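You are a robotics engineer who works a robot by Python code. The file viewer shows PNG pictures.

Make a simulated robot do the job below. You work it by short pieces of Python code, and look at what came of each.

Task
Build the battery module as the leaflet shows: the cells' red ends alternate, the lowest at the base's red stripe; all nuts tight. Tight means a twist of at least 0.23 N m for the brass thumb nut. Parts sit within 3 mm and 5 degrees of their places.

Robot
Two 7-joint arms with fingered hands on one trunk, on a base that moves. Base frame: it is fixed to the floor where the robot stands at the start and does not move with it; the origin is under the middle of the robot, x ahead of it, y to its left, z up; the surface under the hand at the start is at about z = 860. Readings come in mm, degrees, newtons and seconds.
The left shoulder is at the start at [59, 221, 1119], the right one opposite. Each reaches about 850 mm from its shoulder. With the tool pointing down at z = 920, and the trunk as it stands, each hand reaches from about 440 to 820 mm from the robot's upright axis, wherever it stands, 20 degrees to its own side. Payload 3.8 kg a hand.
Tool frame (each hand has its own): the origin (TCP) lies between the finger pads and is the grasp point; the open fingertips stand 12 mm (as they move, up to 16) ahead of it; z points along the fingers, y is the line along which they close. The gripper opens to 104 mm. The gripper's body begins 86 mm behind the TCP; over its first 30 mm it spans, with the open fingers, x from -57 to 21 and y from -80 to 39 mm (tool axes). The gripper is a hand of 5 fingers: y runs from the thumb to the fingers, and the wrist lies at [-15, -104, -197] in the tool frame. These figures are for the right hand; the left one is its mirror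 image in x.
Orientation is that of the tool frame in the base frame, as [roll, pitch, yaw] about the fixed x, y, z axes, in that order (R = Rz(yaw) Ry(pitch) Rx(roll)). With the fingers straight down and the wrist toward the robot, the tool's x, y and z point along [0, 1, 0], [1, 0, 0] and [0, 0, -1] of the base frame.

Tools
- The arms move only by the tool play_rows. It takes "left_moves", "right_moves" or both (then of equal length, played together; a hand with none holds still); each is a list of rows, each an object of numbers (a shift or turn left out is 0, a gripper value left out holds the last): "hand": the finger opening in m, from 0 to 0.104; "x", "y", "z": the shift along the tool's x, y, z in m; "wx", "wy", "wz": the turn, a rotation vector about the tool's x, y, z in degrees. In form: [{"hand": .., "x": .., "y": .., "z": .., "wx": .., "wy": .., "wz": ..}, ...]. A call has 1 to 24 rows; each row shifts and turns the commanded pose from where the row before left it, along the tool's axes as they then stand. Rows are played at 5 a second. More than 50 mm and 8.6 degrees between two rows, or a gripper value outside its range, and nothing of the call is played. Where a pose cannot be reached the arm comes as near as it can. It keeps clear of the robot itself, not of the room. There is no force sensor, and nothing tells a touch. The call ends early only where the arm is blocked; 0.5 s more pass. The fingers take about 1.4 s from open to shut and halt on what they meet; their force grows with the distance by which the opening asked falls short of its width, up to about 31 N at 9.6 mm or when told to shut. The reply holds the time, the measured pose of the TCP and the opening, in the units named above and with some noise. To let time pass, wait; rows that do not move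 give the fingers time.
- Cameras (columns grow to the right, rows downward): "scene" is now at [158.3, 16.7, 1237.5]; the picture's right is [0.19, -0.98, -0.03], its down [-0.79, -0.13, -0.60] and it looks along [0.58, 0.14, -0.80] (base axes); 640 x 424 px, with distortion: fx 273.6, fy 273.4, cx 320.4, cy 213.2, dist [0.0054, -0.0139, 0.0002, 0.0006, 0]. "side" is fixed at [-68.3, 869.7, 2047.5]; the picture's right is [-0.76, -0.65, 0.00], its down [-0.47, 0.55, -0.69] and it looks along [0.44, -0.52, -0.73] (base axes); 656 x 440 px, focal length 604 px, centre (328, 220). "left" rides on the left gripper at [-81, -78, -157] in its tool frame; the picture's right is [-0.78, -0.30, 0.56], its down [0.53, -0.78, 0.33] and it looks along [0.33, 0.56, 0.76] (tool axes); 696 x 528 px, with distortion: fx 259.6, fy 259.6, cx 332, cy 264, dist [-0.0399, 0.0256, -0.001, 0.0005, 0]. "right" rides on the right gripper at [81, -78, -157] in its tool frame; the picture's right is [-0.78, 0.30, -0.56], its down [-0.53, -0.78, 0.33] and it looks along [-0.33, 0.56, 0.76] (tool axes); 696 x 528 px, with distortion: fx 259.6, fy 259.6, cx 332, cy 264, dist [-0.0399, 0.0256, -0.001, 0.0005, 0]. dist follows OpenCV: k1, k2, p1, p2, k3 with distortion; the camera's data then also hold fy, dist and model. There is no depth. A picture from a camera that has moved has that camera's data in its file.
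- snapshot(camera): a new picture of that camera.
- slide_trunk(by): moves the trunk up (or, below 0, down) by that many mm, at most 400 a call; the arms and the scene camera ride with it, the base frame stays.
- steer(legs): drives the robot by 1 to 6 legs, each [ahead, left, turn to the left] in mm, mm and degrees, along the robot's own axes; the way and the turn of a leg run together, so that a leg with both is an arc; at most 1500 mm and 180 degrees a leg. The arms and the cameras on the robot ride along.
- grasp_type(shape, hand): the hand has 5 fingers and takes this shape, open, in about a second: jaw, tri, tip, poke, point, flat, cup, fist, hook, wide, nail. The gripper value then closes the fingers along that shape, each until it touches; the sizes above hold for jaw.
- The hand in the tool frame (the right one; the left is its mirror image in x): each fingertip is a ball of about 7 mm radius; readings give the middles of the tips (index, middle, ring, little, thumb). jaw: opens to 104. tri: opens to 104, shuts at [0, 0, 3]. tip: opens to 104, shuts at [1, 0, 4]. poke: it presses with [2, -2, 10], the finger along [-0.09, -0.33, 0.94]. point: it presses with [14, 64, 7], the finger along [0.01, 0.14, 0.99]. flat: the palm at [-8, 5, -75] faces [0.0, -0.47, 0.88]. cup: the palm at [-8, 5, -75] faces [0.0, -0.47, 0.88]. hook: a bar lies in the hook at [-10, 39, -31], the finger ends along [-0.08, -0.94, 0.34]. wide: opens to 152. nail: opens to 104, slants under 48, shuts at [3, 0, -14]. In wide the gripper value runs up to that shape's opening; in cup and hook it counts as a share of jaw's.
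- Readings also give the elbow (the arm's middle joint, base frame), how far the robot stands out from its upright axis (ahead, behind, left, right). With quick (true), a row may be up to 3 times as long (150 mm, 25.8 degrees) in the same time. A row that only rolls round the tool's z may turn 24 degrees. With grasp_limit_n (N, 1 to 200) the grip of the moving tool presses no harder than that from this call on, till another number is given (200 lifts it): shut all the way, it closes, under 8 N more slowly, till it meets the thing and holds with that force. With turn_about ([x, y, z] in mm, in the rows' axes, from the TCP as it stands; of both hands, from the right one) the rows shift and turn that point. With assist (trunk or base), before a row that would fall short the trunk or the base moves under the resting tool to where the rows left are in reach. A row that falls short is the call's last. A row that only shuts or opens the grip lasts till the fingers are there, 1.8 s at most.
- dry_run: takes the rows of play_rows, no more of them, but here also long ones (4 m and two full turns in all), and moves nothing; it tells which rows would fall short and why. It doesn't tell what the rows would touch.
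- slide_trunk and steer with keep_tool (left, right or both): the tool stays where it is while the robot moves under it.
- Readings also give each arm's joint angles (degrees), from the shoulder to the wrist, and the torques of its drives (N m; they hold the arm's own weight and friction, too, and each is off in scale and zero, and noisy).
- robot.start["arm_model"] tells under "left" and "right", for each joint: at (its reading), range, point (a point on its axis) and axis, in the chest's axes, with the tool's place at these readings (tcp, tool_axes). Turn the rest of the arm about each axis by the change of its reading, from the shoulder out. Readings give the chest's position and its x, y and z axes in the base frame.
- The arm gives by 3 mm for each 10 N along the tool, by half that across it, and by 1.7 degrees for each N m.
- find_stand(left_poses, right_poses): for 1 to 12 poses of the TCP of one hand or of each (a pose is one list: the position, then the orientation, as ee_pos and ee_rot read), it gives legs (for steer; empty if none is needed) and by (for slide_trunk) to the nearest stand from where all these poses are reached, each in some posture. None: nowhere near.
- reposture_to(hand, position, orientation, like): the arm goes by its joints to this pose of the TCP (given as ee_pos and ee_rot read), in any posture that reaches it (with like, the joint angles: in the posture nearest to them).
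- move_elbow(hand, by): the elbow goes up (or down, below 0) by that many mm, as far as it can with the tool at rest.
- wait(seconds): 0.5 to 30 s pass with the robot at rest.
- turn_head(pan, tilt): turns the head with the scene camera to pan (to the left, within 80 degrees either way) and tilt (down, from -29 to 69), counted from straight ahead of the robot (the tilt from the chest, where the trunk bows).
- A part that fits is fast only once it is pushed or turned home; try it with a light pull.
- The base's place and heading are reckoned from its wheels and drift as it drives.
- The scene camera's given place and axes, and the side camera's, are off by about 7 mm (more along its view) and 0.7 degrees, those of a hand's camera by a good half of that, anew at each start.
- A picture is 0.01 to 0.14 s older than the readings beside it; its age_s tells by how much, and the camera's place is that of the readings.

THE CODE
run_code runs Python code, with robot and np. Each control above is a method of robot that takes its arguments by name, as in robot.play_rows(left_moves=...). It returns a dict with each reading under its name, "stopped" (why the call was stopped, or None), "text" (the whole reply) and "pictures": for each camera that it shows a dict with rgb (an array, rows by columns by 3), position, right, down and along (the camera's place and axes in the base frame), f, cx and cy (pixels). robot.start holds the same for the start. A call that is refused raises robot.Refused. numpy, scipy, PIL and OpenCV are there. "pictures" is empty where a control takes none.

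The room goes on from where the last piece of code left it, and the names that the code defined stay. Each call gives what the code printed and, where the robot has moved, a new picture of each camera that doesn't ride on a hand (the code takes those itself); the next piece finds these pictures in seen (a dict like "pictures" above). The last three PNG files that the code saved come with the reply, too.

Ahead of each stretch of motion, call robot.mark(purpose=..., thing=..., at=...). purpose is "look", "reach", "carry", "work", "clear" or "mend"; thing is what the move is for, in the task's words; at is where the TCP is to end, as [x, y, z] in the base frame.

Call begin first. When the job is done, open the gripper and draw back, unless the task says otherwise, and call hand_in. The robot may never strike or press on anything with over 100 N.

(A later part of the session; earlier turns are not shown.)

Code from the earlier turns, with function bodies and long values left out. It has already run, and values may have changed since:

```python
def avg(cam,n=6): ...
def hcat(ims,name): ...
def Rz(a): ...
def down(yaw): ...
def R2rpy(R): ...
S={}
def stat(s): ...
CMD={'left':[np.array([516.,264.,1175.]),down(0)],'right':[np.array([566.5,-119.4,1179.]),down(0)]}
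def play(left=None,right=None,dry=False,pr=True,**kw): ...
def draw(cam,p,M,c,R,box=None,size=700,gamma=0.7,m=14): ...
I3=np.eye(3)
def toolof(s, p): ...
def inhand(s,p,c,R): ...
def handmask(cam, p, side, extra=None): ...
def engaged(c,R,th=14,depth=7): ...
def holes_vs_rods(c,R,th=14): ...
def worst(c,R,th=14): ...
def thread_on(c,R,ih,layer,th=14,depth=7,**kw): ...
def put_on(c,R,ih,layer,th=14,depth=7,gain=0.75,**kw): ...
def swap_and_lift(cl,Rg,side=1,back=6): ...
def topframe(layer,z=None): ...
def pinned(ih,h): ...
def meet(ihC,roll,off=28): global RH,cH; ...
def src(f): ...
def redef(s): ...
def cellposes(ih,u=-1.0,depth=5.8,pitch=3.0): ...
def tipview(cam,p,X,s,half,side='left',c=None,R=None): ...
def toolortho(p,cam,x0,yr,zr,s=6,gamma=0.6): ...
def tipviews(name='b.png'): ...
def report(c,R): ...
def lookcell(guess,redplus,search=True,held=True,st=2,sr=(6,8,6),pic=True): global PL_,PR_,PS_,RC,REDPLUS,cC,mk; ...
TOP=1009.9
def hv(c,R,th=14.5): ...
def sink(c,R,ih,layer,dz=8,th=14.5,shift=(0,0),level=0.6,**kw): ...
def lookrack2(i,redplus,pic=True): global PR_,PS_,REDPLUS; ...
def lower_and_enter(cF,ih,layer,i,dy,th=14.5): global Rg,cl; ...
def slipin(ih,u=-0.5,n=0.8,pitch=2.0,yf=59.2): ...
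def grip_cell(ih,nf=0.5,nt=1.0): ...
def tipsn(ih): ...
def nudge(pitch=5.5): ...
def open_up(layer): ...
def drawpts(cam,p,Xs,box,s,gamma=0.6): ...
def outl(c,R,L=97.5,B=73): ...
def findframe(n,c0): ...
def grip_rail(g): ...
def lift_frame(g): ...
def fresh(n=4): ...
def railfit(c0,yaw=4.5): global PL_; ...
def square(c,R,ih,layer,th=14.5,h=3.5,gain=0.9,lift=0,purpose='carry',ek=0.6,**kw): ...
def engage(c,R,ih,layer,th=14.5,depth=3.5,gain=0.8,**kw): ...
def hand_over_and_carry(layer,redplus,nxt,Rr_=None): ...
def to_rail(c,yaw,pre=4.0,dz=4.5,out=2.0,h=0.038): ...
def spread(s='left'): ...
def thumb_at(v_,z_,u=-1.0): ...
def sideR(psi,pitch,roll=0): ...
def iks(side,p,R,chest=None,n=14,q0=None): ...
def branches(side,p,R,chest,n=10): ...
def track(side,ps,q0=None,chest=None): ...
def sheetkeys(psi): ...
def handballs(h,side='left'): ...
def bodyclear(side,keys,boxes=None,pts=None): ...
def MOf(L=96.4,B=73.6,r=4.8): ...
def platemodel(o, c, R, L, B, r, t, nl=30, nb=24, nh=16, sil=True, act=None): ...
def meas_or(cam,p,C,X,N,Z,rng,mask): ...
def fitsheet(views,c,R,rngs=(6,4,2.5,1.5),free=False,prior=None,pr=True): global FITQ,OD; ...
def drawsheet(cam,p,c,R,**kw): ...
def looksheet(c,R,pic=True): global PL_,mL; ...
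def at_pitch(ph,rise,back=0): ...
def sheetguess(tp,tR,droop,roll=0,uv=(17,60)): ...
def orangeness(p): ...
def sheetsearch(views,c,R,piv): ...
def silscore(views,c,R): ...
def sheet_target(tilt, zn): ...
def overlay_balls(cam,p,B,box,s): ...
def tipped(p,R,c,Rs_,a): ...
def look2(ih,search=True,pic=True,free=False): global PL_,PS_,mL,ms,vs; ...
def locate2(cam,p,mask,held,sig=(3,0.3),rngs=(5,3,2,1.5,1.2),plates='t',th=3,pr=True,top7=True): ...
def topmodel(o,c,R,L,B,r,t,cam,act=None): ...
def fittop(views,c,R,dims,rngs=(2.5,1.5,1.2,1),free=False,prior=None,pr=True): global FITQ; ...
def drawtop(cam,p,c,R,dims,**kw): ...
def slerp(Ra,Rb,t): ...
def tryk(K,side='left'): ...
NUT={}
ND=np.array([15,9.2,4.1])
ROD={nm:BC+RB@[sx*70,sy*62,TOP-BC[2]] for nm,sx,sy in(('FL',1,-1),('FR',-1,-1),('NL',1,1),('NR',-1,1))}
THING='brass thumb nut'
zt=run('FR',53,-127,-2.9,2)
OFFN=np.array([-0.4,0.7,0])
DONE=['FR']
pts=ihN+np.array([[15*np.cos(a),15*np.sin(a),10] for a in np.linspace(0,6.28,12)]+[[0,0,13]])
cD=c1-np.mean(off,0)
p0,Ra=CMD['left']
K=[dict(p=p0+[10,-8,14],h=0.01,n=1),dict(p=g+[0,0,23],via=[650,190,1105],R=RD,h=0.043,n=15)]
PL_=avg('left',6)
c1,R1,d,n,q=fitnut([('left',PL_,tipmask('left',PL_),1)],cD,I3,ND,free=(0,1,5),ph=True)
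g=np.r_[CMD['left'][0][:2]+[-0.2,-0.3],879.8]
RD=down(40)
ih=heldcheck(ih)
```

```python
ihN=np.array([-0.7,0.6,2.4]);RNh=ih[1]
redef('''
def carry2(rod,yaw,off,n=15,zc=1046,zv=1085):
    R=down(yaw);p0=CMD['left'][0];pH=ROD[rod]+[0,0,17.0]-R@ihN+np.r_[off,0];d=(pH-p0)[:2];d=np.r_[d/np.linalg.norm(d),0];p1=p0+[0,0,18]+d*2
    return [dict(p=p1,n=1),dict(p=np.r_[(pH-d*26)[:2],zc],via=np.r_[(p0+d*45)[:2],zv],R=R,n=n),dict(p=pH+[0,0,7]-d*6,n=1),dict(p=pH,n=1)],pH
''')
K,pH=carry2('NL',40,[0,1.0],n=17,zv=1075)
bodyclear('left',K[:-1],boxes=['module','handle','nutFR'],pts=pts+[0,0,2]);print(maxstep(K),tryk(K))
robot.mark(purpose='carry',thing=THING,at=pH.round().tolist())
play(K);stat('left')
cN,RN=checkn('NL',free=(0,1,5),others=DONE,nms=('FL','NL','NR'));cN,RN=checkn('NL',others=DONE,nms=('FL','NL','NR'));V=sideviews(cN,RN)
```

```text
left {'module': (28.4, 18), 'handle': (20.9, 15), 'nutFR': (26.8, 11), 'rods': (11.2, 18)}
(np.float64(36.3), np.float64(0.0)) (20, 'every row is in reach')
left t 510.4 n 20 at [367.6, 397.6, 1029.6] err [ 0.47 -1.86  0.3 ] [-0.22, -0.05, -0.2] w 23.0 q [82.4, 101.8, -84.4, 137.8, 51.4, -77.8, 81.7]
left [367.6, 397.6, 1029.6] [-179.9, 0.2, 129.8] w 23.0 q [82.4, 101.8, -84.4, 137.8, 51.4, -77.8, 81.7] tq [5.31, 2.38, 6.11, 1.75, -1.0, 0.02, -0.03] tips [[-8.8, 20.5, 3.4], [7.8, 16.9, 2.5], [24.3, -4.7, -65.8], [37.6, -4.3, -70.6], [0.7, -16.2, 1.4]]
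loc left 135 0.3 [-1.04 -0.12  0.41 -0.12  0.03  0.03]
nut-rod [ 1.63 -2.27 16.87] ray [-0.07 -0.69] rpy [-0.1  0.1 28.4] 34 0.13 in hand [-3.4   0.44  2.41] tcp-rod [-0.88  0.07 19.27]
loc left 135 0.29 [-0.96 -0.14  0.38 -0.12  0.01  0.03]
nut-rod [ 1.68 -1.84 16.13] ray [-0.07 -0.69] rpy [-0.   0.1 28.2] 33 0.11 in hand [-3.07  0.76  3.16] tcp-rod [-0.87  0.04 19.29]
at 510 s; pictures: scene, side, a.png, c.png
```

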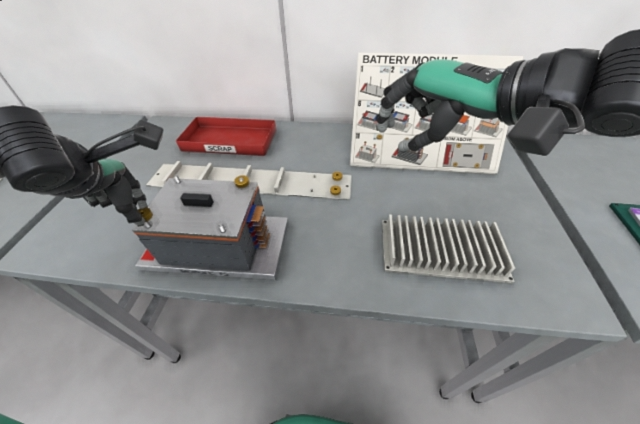

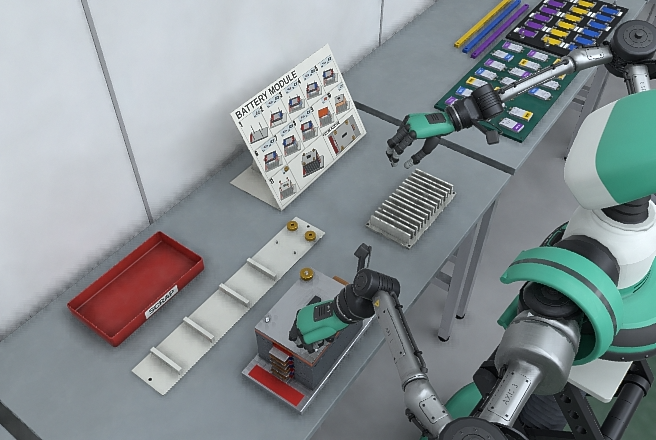

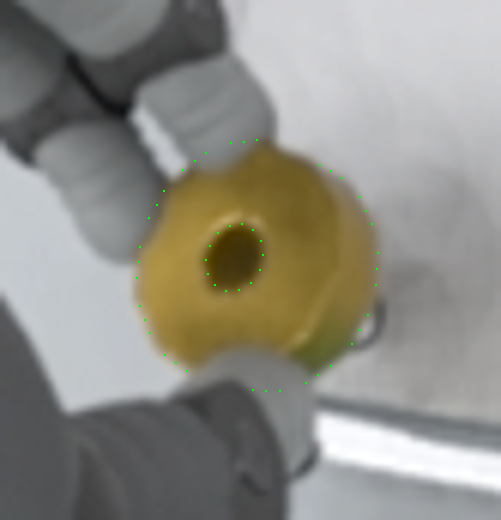

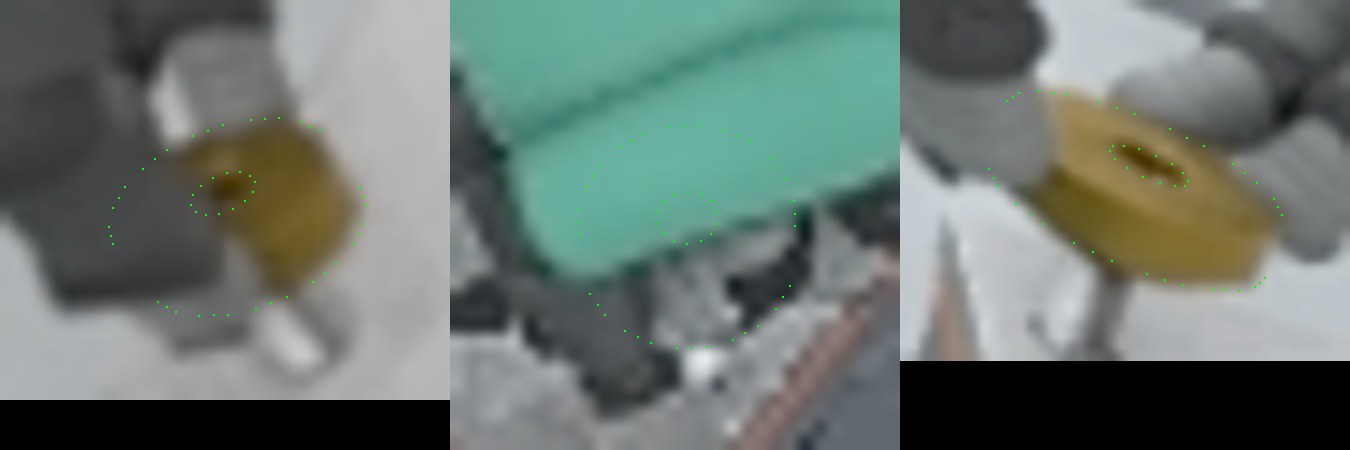

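```python
V3=[('left',PL_,tipmask('left',PL_),1),V[0],V[2]]
c3,R3,d,n,q=fitnut(V3,cN,RN,ND,free=(0,1,2,3,4,5),ph=False,rngs=(2,1.5,1));print(c3-ROD['NL'],R2rpy(R3),n,q)
c4,R4,d,n,q=fitnut(V3,cN,RN,ND,free=(0,1,2,5),ph=False,rngs=(2,1.5,1));print(c4-ROD['NL'],R2rpy(R4),n,q)
hcat([drawnut(cam,p,c3,R3,ND,size=450,m=8) for cam,p,_,_ in V3],'a.png')
```

```text
[ 1.62 -2.1  16.59] [-0.12  1.82 29.01] 78 0.2536467677906934
[ 1.55 -2.13 16.68] [-0.03  0.1  28.8 ] 78 0.23852377137902836
at 510 s; pictures: a.png
```

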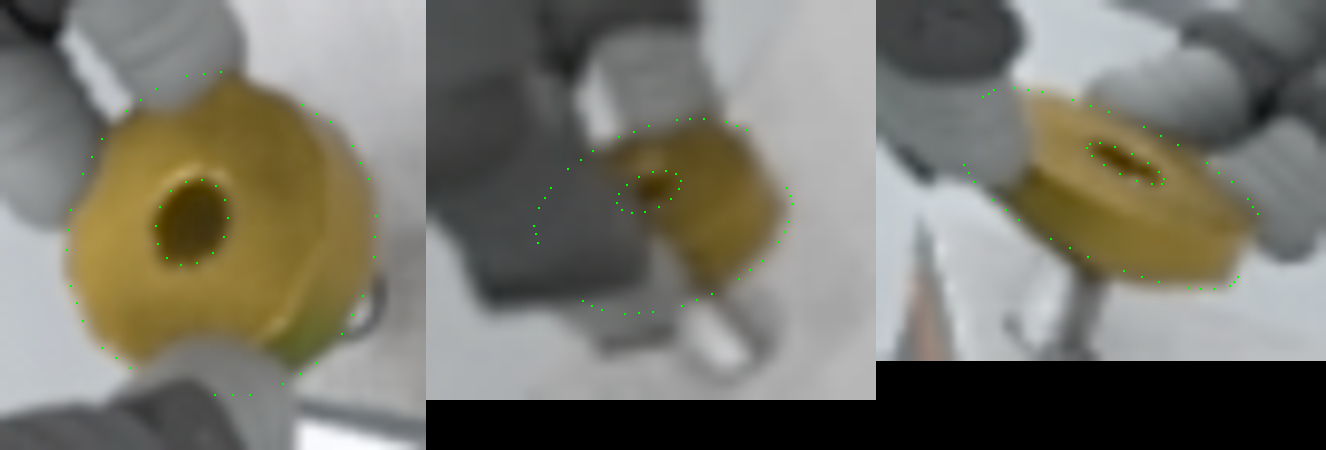

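```python
ihN=np.array([-3.3,0.5,2.6]);RNh=toolof('left',PL_)[1].T@R4
p=CMD['left'][0]+[-1.5,1.7,-2.5]
robot.mark(purpose='carry',thing=THING,at=p.round().tolist())
play([dict(p=p,n=1)]);stat('left')
cN,RN=checkn('NL',free=(0,1,5),others=DONE,nms=('FL','NL','NR'),n=3)
```

```text
left t 511.1 n 1 at [365.6, 400.4, 1027.1] err [-0.03 -0.76  0.3 ] [-0.22, -0.05, -0.2] w 23.0 q [82.1, 102.2, -84.7, 137.9, 51.0, -77.2, 81.7]
left [365.6, 400.4, 1027.1] [-179.9, 0.2, 129.8] w 23.0 q [82.1, 102.2, -84.7, 137.9, 51.0, -77.2, 81.7] tq [5.28, 2.57, 6.12, 1.92, -0.97, 0.04, -0.04] tips [[-8.8, 20.5, 3.4], [7.8, 16.9, 2.5], [24.3, -4.7, -65.8], [37.6, -4.3, -70.6], [0.7, -16.2, 1.4]]
loc left 127 0.22 [-0.06  0.15  0.75 -0.07  0.01  0.04]
nut-rod [ 0.1  -0.04 14.17] ray [-0.07 -0.69] rpy [-0.1  0.1 29.3] 33 0.07 in hand [-3.29  0.45  2.6 ] tcp-rod [-2.36  2.21 16.76]
at 511 s; pictures: scene, side, a.png
```

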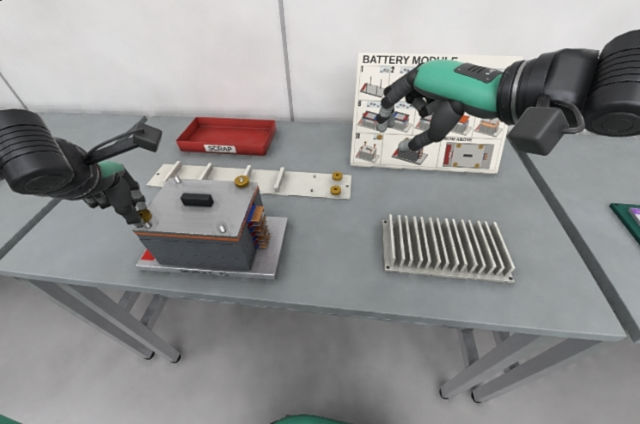

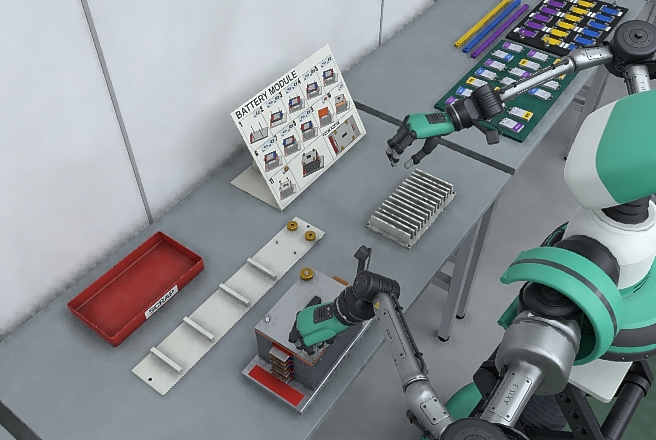

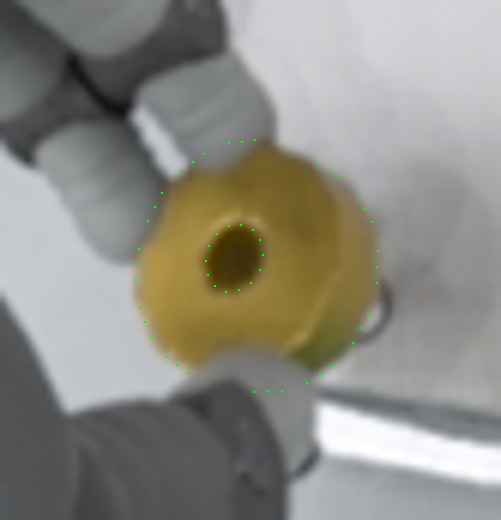

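```python
p=CMD['left'][0].copy()
robot.mark(purpose='carry',thing=THING,at=(p-[0,0,13]).round().tolist())
play([dict(p=p-[0,0,dz],n=1) for dz in(1.7,3.8,7.5,11,13)]);stat('left')
cN,RN=checkn('NL',free=(0,1,5),others=DONE,nms=('FL','NL','NR'),n=4);print(tipdepth(PL_,'NL',cN[2]-TOP))
```

```text
left t 512.3 n 5 at [365.0, 400.3, 1014.4] err [-0.63 -0.86  0.6 ] [-0.22, -0.05, -0.2] w 22.5 q [80.6, 101.8, -86.0, 137.5, 48.8, -75.6, 83.2]
left [365.0, 400.3, 1014.4] [-179.9, 0.2, 129.8] w 22.5 q [80.6, 101.8, -86.0, 137.5, 48.8, -75.6, 83.2] tq [4.54, 3.19, 5.35, 1.67, -1.01, 0.19, -0.01] tips [[-8.2, 20.2, 4.1], [8.8, 15.7, 2.9], [24.3, -4.7, -65.8], [37.6, -4.3, -70.6], [0.3, -15.9, 2.2]]
loc left 124 0.22 [-0.59  0.34  0.32  0.    0.02 -0.07]
nut-rod [0.16 0.15 1.4 ] ray [-0.06 -0.69] rpy [-0.1  0.  29. ] 31 0.28 in hand [-3.13  0.18  2.6 ] tcp-rod [-1.99  2.44  3.99]
(0.69, array([ 0.17, -0.49]), array([0.53, 0.19]), 2.9, 4.3)
at 512 s; pictures: scene, side, a.png
```

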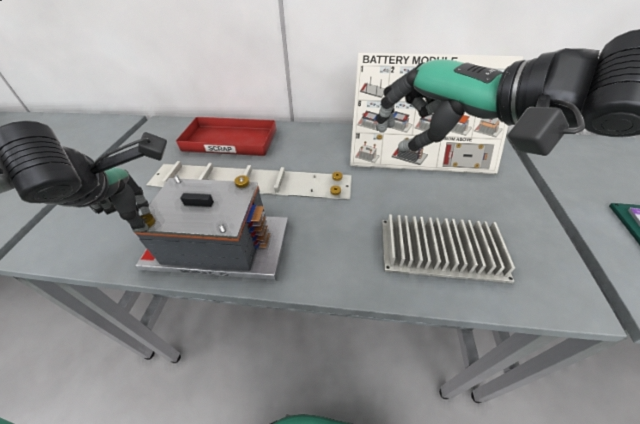

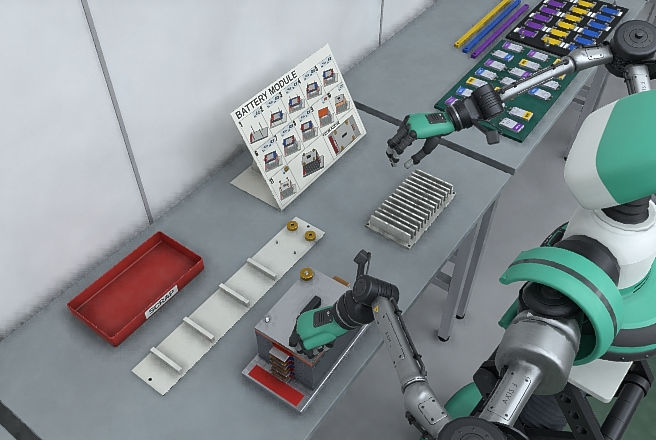

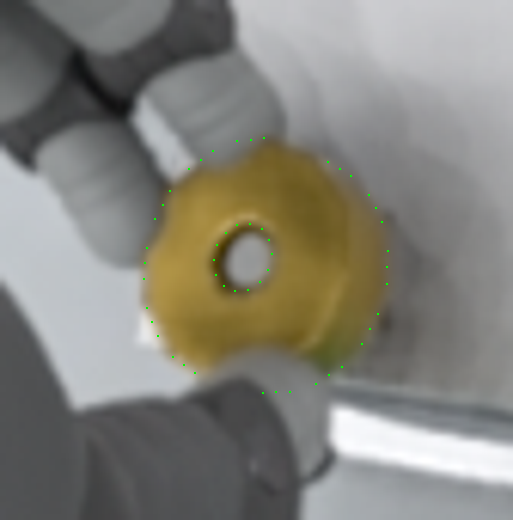

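```python
redef('''
def cycle(rod,y0,y1,zt,first=None,zmin=-2.8,close=True,ye=None):
    # one half turn (grip already shut), then open, wind back and shut again; zt = the nut's top before it
    global OFFN
    z=TOP+max(zt+0.4,zmin);z1=TOP+max(zt-0.2,zmin);keep=OFFN.copy();ye=y0 if ye is None else ye
    if first is not None: OFFN=np.array(first[0]);K=turnk(rod,y0,y1,first[1],first[1]-0.8);zz=first[1]-0.8
    else: K=turnk(rod,y0,y1,z-0.4,z1-0.4);zz=z1-0.4
    B0=npose(rod,y1+0.5,zz,h=0.041);OFFN=keep
    K+=[B0]+backk(rod,y1,ye,zz,z1,h=0.041)[1:]
    if close: K[-1]['h']=0.036;K+=[npose(rod,ye,z1-0.1,h=0.0)]
    play(K,pr=False);return zt-0.625*abs(y1-y0)/180
def gauge(rod,zt,nms):
    zm,ph=quiet(nuth,rod,zt,n=4,others=DONE,nms=nms);print('t',S['t'],'expected',round(zt,2),'top',round(zm,2),'phase',round(ph,1),'depth',tipdepth(PL_,rod,zm)[0],'protr',protr(PL_,rod,zm)[0],'w',S['left_gripper_width'],'err',err('left')[0].round(1),'tips',np.array(S['left_fingertips'])[[0,1,4]].ravel());LOG.append((rod,zm,ph,PL_));return zm,ph
''')
NMS=('FL','NL','NR')
print(tryk(turnk('NL',40,-140,TOP+1,TOP)+backk('NL',-140,40,TOP,TOP)))
robot.mark(purpose='work',thing=THING,at=ROD['NL'].round().tolist())
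zt=cycle('NL',40,-140,1.3,first=([-3.2,0.4,0],CMD['left'][0][2]-1.2));print(S['t'],S['left_gripper_width'],S['left_joint angles'])
for i in range(2): zt=cycle('NL',40,-140,zt);print(S['t'],S['left_gripper_width'],S['left_joint angles'])
gauge('NL',zt,NMS)
```

```text
(17, 'every row is in reach')
Traceback (most recent call last):
  File "code259", line 18, in <module>
    zt=cycle('NL',40,-140,1.3,first=([-3.2,0.4,0],CMD['left'][0][2]-1.2));print(S['t'],S['left_gripper_width'],S['left_joint angles'])
  File "code12", line 36, in play
    r=robot.play_rows(**{s+'_moves':torows(CMD[s],ps[s][a:a+m]) for s in ps},**kw);upd(r,False)
Refused: row 10 steps farther than a row can; nothing moved
at 512 s; pictures: scene, side
```

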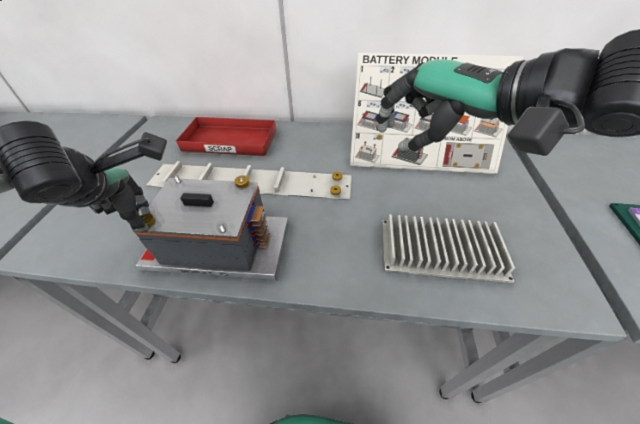

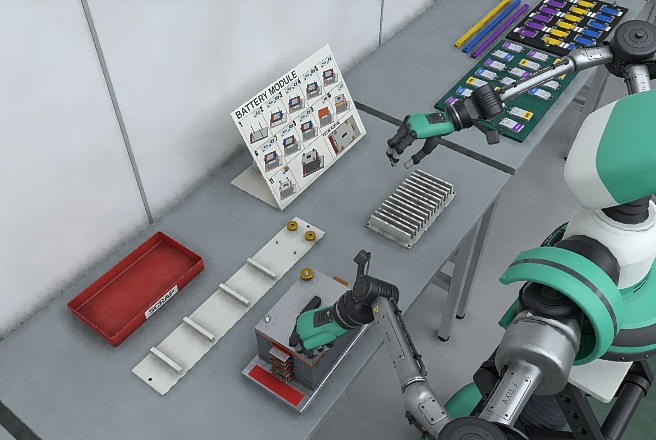

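```python
redef('''
def cycle(rod,y0,y1,zt,first=None,zmin=-2.8,close=True,ye=None):
    # one half turn (grip already shut), then open, wind back and shut again; zt = the nut's top before it
    global OFFN
    z=TOP+max(zt+0.4,zmin);z1=TOP+max(zt-0.2,zmin);keep=OFFN.copy();ye=y0 if ye is None else ye;o0=keep if first is None else np.array(first[0]);OFFN=o0
    if first is not None: K=turnk(rod,y0,y1,first[1],first[1]-0.8);zz=first[1]-0.8
    else: K=turnk(rod,y0,y1,z-0.4,z1-0.4);zz=z1-0.4
    K+=[npose(rod,y1+0.5,zz,h=0.041)];n=int(np.ceil(abs(ye-y1)/23.5))
    for i in range(1,n+1): OFFN=o0+(keep-o0)*i/n;K.append(npose(rod,y1+(ye-y1)*i/n,zz+(z1-zz)*i/n))
    OFFN=keep
    if close: K[-1]['h']=0.036;K+=[npose(rod,ye,z1-0.1,h=0.0)]
    play(K,pr=False);return zt-0.625*abs(y1-y0)/180
''')
print(OFFN)
zt=cycle('NL',40,-140,1.3,first=([-3.2,0.4,0],CMD['left'][0][2]-1.0));print(S['t'],S['left_gripper_width'],S['left_joint angles'])
for i in range(2): zt=cycle('NL',40,-140,zt);print(S['t'],S['left_gripper_width'],S['left_joint angles'])
gauge('NL',zt,NMS)
```

```text
[-0.4  0.7  0. ]
517.8 23.8 [79.8, 100.7, -85.5, 137.4, 48.4, -76.2, 83.9]
522.6 25.7 [77.3, 101.0, -83.5, 137.6, 47.9, -75.6, 84.4]
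527.8 25.3 [75.4, 101.0, -82.0, 137.5, 48.0, -75.1, 84.6]
t 527.8 expected -0.57 top 0.38 phase 28.5 depth -0.38 protr 0.41 w 25.3 err [ 0.1 -1.  -0.5] tips [ -8.9  20.1   4.1   9.4  19.1   4.2  -0.9 -16.8   2.8]
at 528 s; pictures: scene, side, a.png
```

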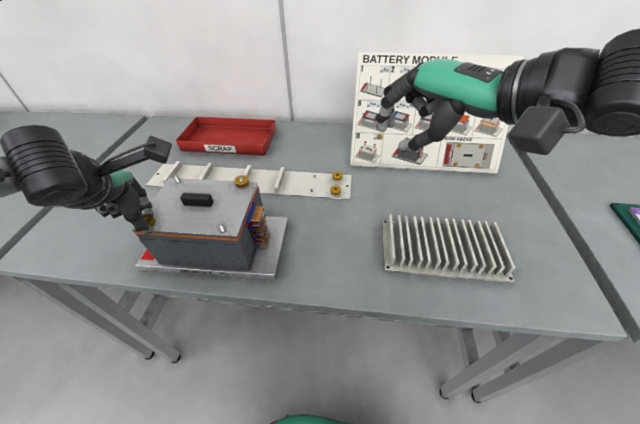

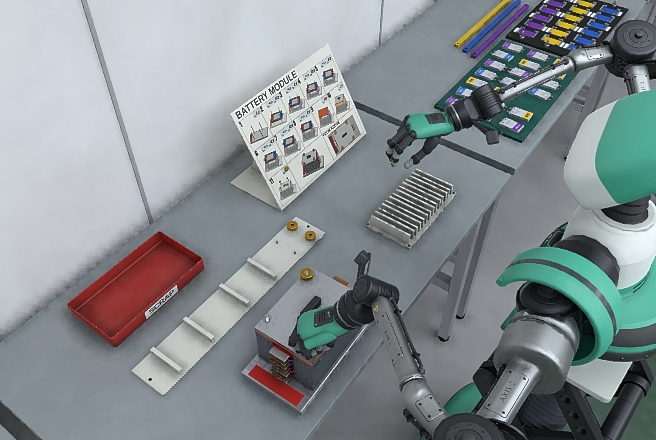

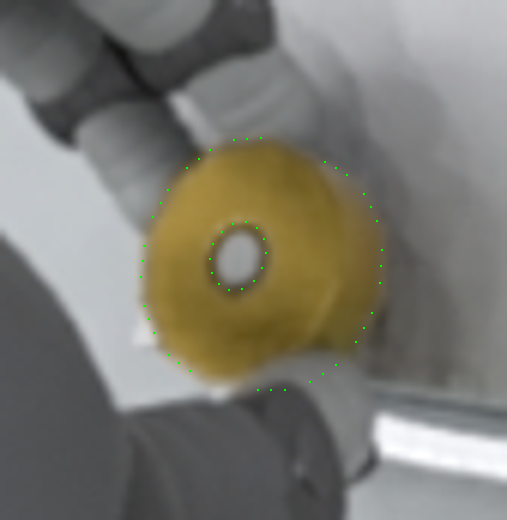

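```python
zt=-0.3
for i in range(5): zt=cycle('NL',40,-140,zt);print(S['t'],S['left_gripper_width'],S['left_joint angles'],np.array(S['left_fingertips'])[4])
gauge('NL',zt,NMS)
```

```text
533.2 22.5 [74.0, 100.9, -80.9, 137.4, 47.8, -75.2, 85.0] [  0.7 -17.6   3.1]
538.5 23.6 [72.2, 100.7, -79.9, 137.2, 47.7, -74.6, 85.5] [ -1.1 -17.    2.7]
543.9 22.9 [69.5, 100.8, -77.5, 137.2, 47.8, -74.2, 85.9] [ -1.1 -17.    2.7]
549.0 25.8 [69.3, 100.7, -78.1, 137.2, 46.9, -73.9, 86.4] [ -0.6 -14.7   0.7]
554.4 20.0 [56.0, 101.8, -64.9, 137.3, 48.5, -72.4, 87.6] [  1.6 -11.8   0.7]
t 554.4 expected -3.42 top -2.8 phase 4.3 depth -0.8 protr 4.53 w 20.0 err [-1.9 -0.4 -1.9] tips [ -8.7  16.5   3.7   9.   15.7   3.1   1.6 -11.8   0.7]
at 554 s; pictures: scene, side, a.png
```

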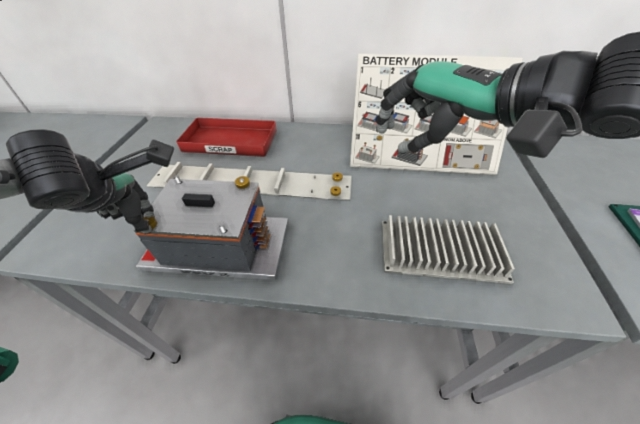

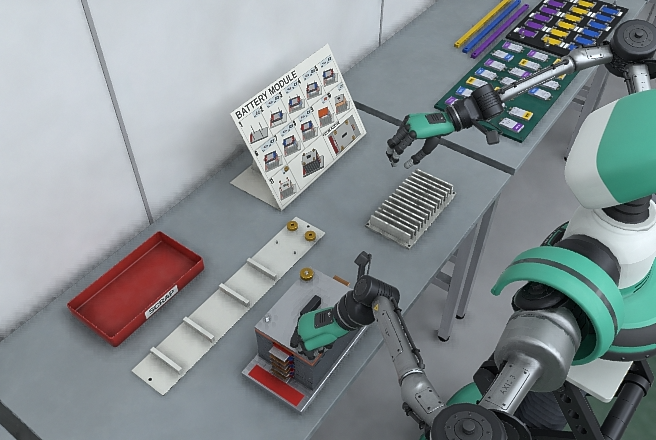

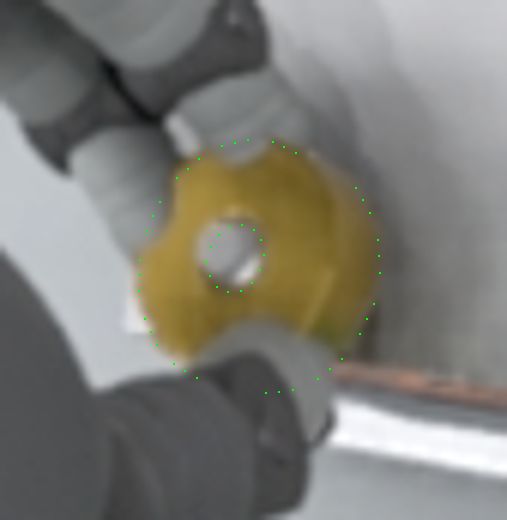

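```python
zm,ph=nuth('NL',-3.4,n=6,others=DONE,nms=NMS);stat('left');print(S['chest position'],S['right_ee_pos'])
PR_=avg('right',10);PS_=avg('scene',10);hcat([around('right',PR_,ROD['NL']-[0,0,8],22,600),around('scene',PS_,ROD['NL']-[0,0,8],22,600)],'c.png')
draw('left',PL_,PL_['vis'],np.zeros(3),I3,size=1000).save('b.png')
```

```text
loc left 120 0.3 [-1.41  0.91  0.17  0.03 -0.06  0.12]
nut top [-0.82  0.06 -2.05] phase 18.6 15 0.07 in hand [-1.17  1.21 -1.89] tcp-rod [-2.51  0.19 -3.93] cmd-rod [-0.79 -0.14 -2.9 ]
left [365.3, 397.8, 1005.1] [-179.9, -0.2, 129.8] w 20.0 q [56.0, 101.8, -64.9, 137.3, 48.5, -72.4, 87.6] tq [5.49, 5.45, 5.52, 2.84, -0.51, 0.44, 0.0] tips [[-8.7, 16.5, 3.7], [9.0, 15.7, 3.1], [24.9, -6.1, -63.6], [36.2, -7.2, -68.1], [1.6, -11.8, 0.7]]
[-16.9, 0.7, 1250.1] [472.5, -11.6, 1159.8]
at 554 s; pictures: a.png, c.png, b.png
```

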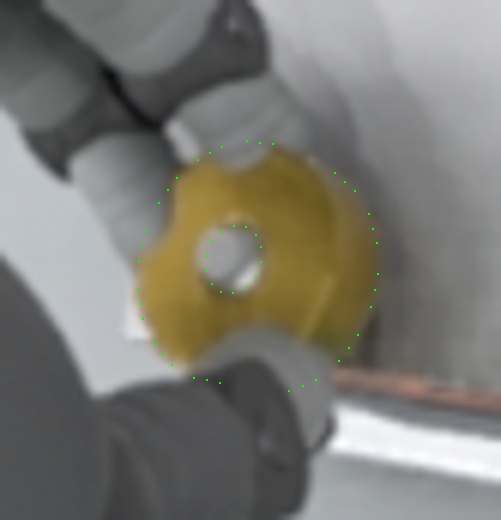

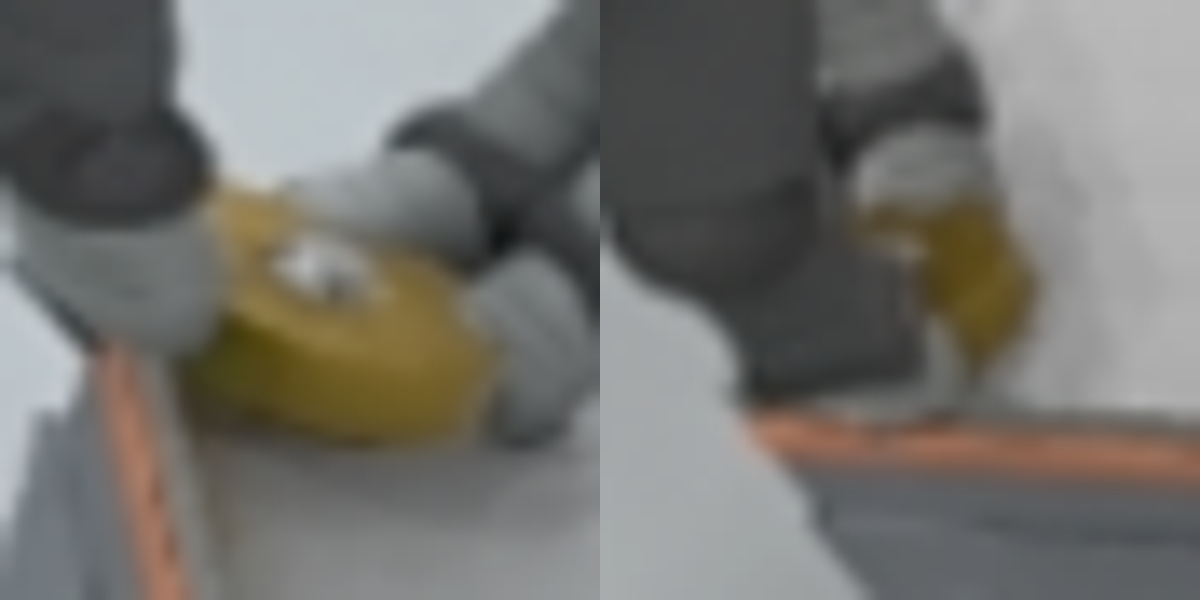

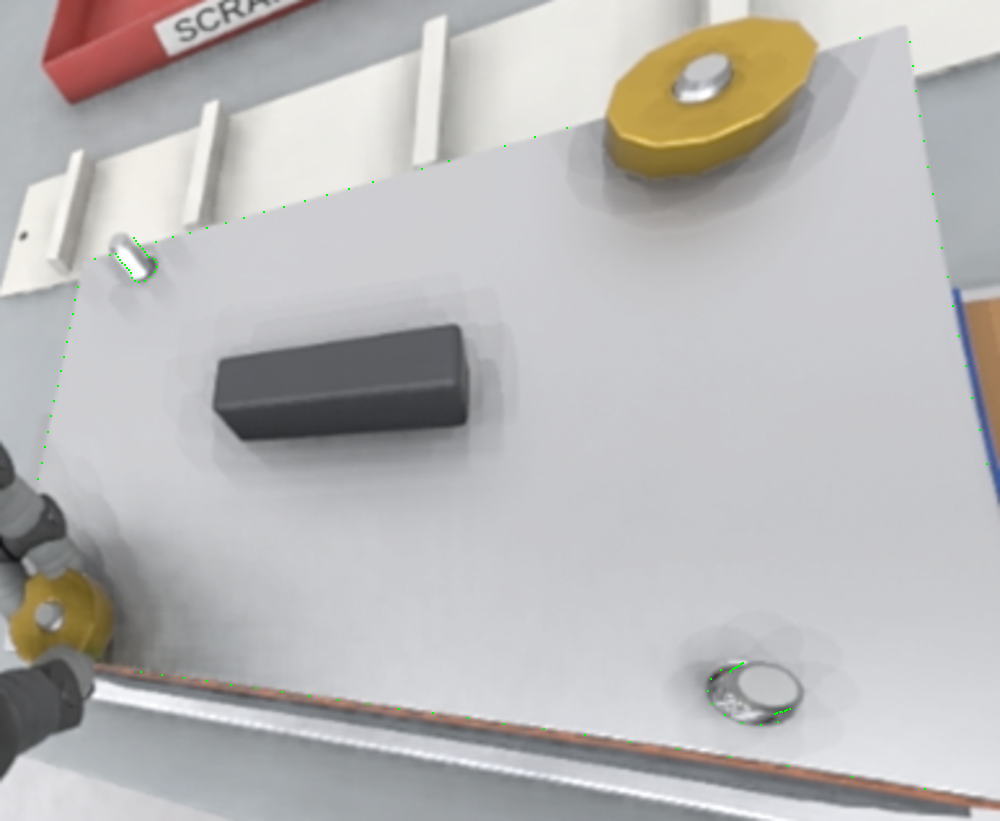

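```python
z=TOP-3.1
play(turnk('NL',40,-140,z,z));stat('left');T1=np.array(S['left_joint torques']);q1=np.array(S['left_joint angles'])
PLg=avg('left',4);around('left',PLg,ROD['NL']-[0,0,8],40,600).save('b.png')
```

```text
left t 556.7 n 8 at [366.8, 399.1, 1005.4] err [-2.03  0.65 -1.4 ] [-0.28, 0.02, 0.1] w 14.5 q [73.4, 73.9, -73.4, 86.6, 115.4, -109.5, -123.2]
left [366.8, 399.1, 1005.4] [179.8, -0.2, -49.9] w 14.5 q [73.4, 73.9, -73.4, 86.6, 115.4, -109.5, -123.2] tq [11.23, 0.73, 6.47, 4.21, 1.71, 0.28, -0.22] tips [[-7.3, 9.5, 1.8], [8.9, 12.9, 3.1], [25.8, -4.3, -65.6], [37.7, -5.3, -70.2], [-9.1, -12.1, 2.3]]
at 557 s; pictures: scene, side, b.png
```

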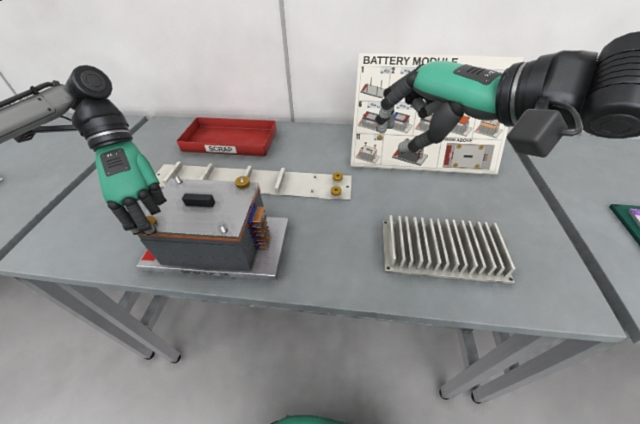

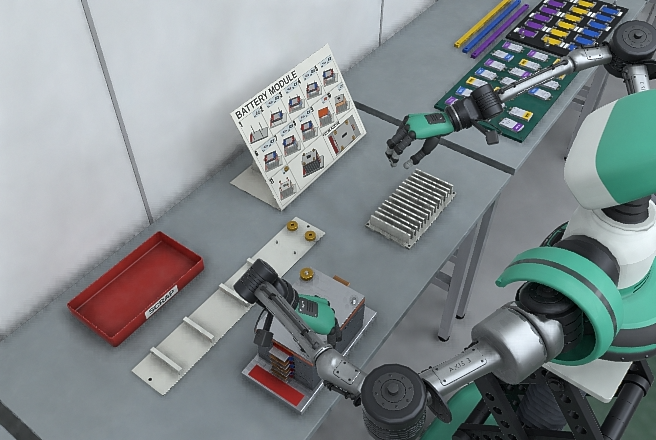

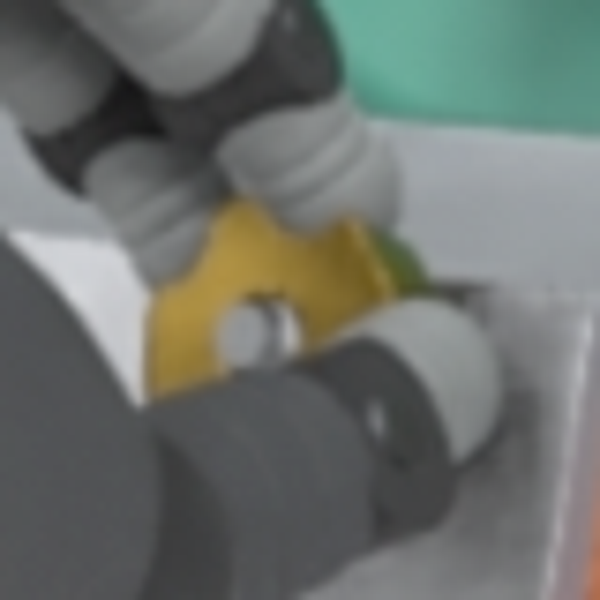

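```python
PR_=avg('right',10);PS_=avg('scene',10);PD_=avg('side',10);cn=ROD['NL']+[0,0,-4.3]
for cam,p,sg in(('right',PR_,(2,0.3)),('scene',PS_,(0.8,0.08)),('side',PD_,(0.8,0.08))): locate4(cam,p,ballmask(cam,p,handmask(cam,p,'left'),[(cn-[0,0,5],18),(ROD['FR']-[0,0,8],19)]),sig=sg,rngs=(3,2,1.5,1.2),nms=('FL','NR'),free=True)
redef('''
def tipsview(views,cn,size=480,name='a.png'):
    tp,tR=meas('left');tips=np.array(S['left_fingertips'])[[0,1,4]];ims=[]
    for cam,p,half in views:
        C=p.get('C',CAL[cam]);u,v=np.round(fproj(p,C,cn-[0,0,3])[0]).astype(int);box=(u-half,v-half,u+half,v+half);s=size/(2*half);im=crop(p,box,s,0.65);d=ImageDraw.Draw(im)
        for t in tips:
            X=tp+tR@t;P=(sph(cam,p,X,7)-fproj(p,CAL[cam],X)+fproj(p,C,X)-box[:2]+.5)*s;d.line([tuple(a) for a in P],fill=(0,255,0))
        for dz,col in((0,(255,0,0)),(10,(0,255,255))):
            P=(fproj(p,C,ring(cn-[0,0,dz],14.8,24)[0])-box[:2]+.5)*s
            for a in P: d.ellipse([a[0]-1,a[1]-1,a[0]+1,a[1]+1],fill=col)
        ims.append(im)
    hcat(ims,name)
''')
tipsview([('left',PLg,42),('right',PR_,22),('scene',PS_,22),('side',PD_,18)],cn)
```

```text
loc right 134 0.18 [-1.55 -1.33 -1.66 -0.02  0.2  -0.    0.6   0.03  0.13 -0.17]
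loc scene 157 0.15 [-0.3   0.19 -0.   -0.01 -0.02 -0.02  0.42 -0.36  0.13  0.03]
loc side 195 0.13 [-0.01  0.09 -0.13 -0.02  0.    0.01  0.43 -0.23  0.14 -0.01]
at 557 s; pictures: a.png
```

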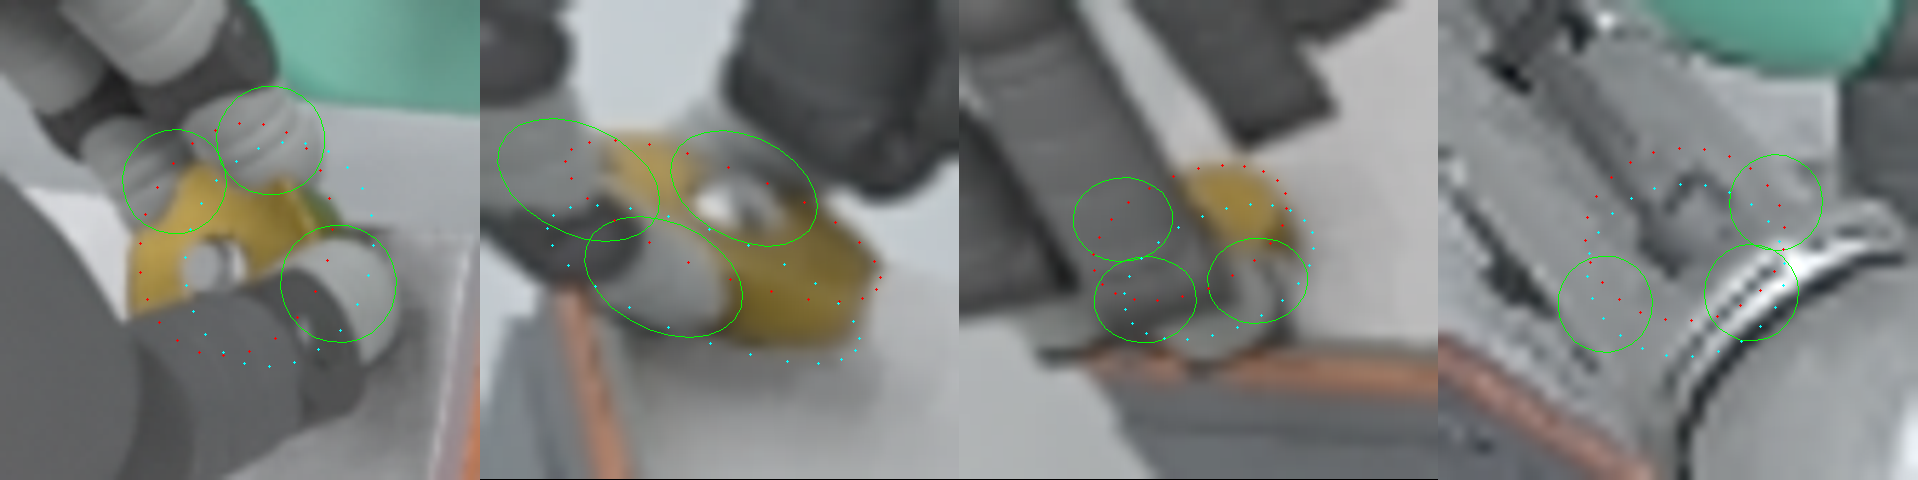

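```python
play([npose('NL',-140,z+0.1,h=0.04),npose('NL',-140,z+0.2,h=0.042)]);stat('left')
CH=(np.array(S['chest position']),np.array(S['chest axes']).T)
T2=np.array(S['left_joint torques']);w=wrench(T1-T2,q1,ROD['NL']-[0,0,7])
gauge('NL',-4.4,NMS);print(inhand('left',PL_,ROD['NL']+[0,0,-4.4],I3)[0])
```

```text
left t 558.6 n 2 at [368.2, 396.3, 1007.7] err [-0.63 -2.15  0.7 ] [0.23, 0.19, 0.1] w 41.5 q [73.5, 73.5, -73.3, 86.5, 115.1, -109.7, -122.7]
left [368.2, 396.3, 1007.7] [180.0, 0.3, -49.9] w 41.5 q [73.5, 73.5, -73.3, 86.5, 115.1, -109.7, -122.7] tq [11.28, 4.09, 6.26, 2.22, 0.31, -0.44, -0.05] tips [[-8.4, 27.4, 4.5], [8.9, 28.4, 4.1], [24.7, -6.9, -55.3], [35.4, -7.9, -61.5], [-0.4, -29.2, 2.8]]
F [ 0.5 -7.5 -0.6] M [0.02 0.   0.01] +- 0.08 res [ 0.04 -0.2   0.04  0.18 -0.02 -0.    0.01]
t 558.6 expected -4.4 top -4.19 phase 13.6 depth -0.34 protr 1.96 w 41.5 err [-0.6 -2.1  0.7] tips [ -8.4  27.4   4.5   8.9  28.4   4.1  -0.4 -29.2   2.8]
[-1.14 -2.12  0.26]
at 559 s; pictures: scene, side, a.png
```

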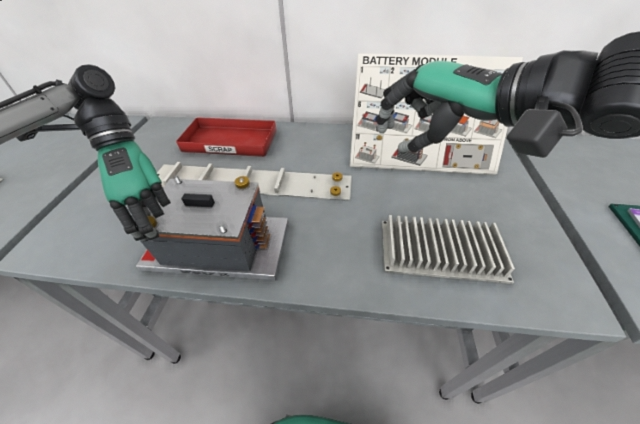

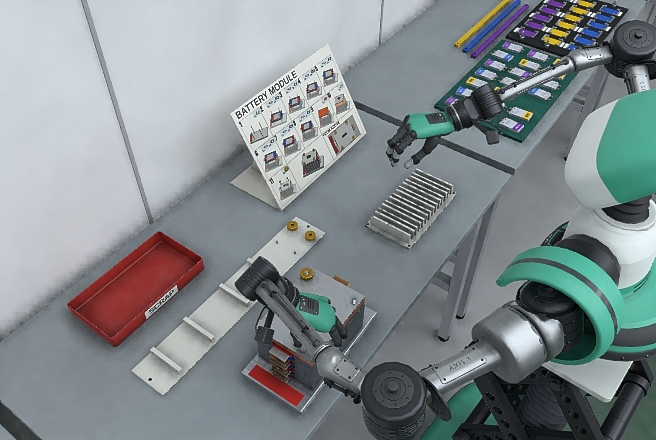

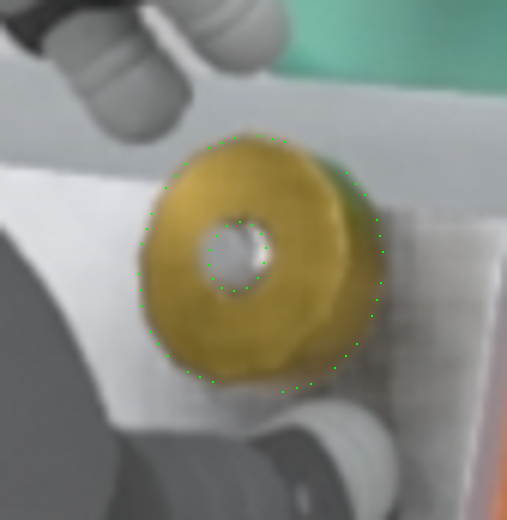

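```python
redef('''
def twist(rod,ya,y0,ang=36,z=-3.4,off=(-2.0,0.0,0),za=None):
    global OFFN,T1,q1
    keep=OFFN.copy();z=TOP+z;za=CMD['left'][0][2] if za is None else za;K=[];n=int(np.ceil(abs(y0-ya)/22))
    o0=(ROD[rod]-CMD['left'][0])@CMD['left'][1];o0[2]=0
    for i in range(1,n+1): OFFN=o0+(np.array(off)-o0)*i/n;K.append(npose(rod,ya+(y0-ya)*i/n,za+(z-za)*i/n))
    OFFN=np.array(off);K+=[npose(rod,y0,z+0.05,h=0.026)]+closek(rod,y0,z)+turnk(rod,y0,y0-ang,z,z,step=9.1);OFFN=keep
    play(K,grasp_limit_n=200,pr=False);stat('left');T1=np.array(S['left_joint torques']);q1=np.array(S['left_joint angles'])
def more(rod,y0,ang,off=(-2.0,0.0,0),step=9.1):
    global OFFN,T1,q1
    keep=OFFN.copy();OFFN=np.array(off);z=CMD['left'][0][2];K=turnk(rod,y0,y0-ang,z,z,step=step);OFFN=keep
    play(K,pr=False);stat('left');T1=np.array(S['left_joint torques']);q1=np.array(S['left_joint angles'])
def letgo(rod):
    global CH
    p=CMD['left'][0];play([dict(p=p+[0,0,0.1],h=0.04,n=1),dict(p=p+[0,0,0.2],h=0.042,n=1)],pr=False);stat('left')
    CH=(np.array(S['chest position']),np.array(S['chest axes']).T);return wrench(T1-np.array(S['left_joint torques']),q1,ROD[rod]-[0,0,7])
''')
robot.mark(purpose='work',thing=THING,at=(ROD['NL']-[0,0,3]).round().tolist())
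twist('NL',-140,-61)
PLg=avg('left',4);around('left',PLg,ROD['NL']-[0,0,8],40,600).save('b.png')
```

```text
left [368.7, 399.1, 1005.1] [180.0, -0.2, -6.6] w 19.1 q [65.1, 87.0, -68.3, 94.3, 125.4, -84.8, -93.3] tq [9.01, 4.02, 6.75, 2.73, 0.89, 0.13, -0.21] tips [[-6.8, 15.4, 3.1], [10.4, 13.5, 2.4], [24.2, -4.8, -64.7], [37.2, -5.2, -71.5], [-6.4, -14.4, 3.0]]
at 563 s; pictures: scene, side, b.png
```

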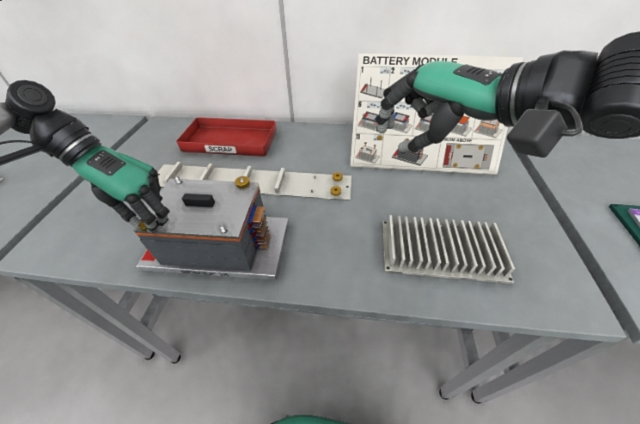

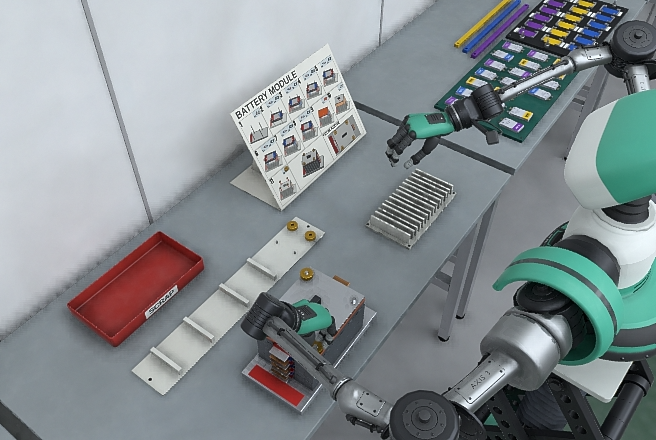

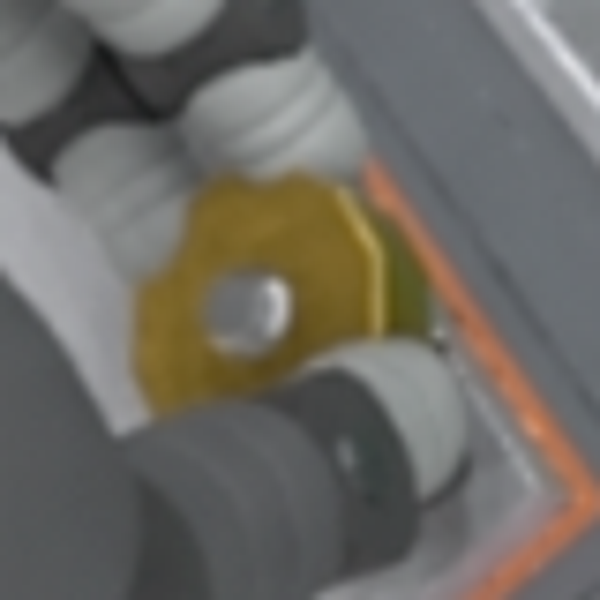

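```python
Ta=T1.copy()
more('NL',-97,15);w=letgo('NL');print('earlier');wrench(Ta-np.array(S['left_joint torques']),q1,ROD['NL']-[0,0,7])
gauge('NL',-4.4,NMS)
```

```text
left [368.6, 399.3, 1005.2] [-180.0, 0.1, -21.5] w 18.8 q [70.8, 81.6, -72.6, 90.0, 122.7, -94.5, -103.4] tq [10.15, 2.01, 6.94, 3.57, 1.43, 0.08, -0.24] tips [[-7.6, 15.1, 2.9], [10.4, 13.5, 2.4], [24.2, -4.8, -64.7], [37.2, -5.2, -71.5], [-5.7, -15.1, 1.9]]
left [367.8, 396.8, 1005.5] [-179.9, 0.0, -22.0] w 42.2 q [70.8, 81.4, -72.6, 90.2, 122.6, -94.6, -103.5] tq [9.2, 5.3, 6.03, 2.27, 0.36, -0.17, -0.06] tips [[-7.9, 28.4, 4.6], [9.3, 28.1, 3.1], [24.4, -6.8, -56.1], [36.7, -7.8, -62.0], [-0.2, -29.1, 2.6]]
F [ 1.2 -4.9  1.6] M [ 0.01  0.02 -0.2 ] +- 0.08 res [ 0.12 -1.03  0.09 -0.24 -0.02 -0.03  0.01]
earlier
F [ 1.3 -2.4  0.5] M [-0.02 -0.   -0.11] +- 0.08 res [-0.69 -0.02  0.22 -0.23  0.02 -0.   -0.  ]
t 565.0 expected -4.4 top -3.93 phase 24.3 depth 1.18 protr -10.44 w 42.2 err [-2.1 -0.8 -1.2] tips [ -7.9  28.4   4.6   9.3  28.1   3.1  -0.2 -29.1   2.6]
at 565 s; pictures: scene, side, a.png
```

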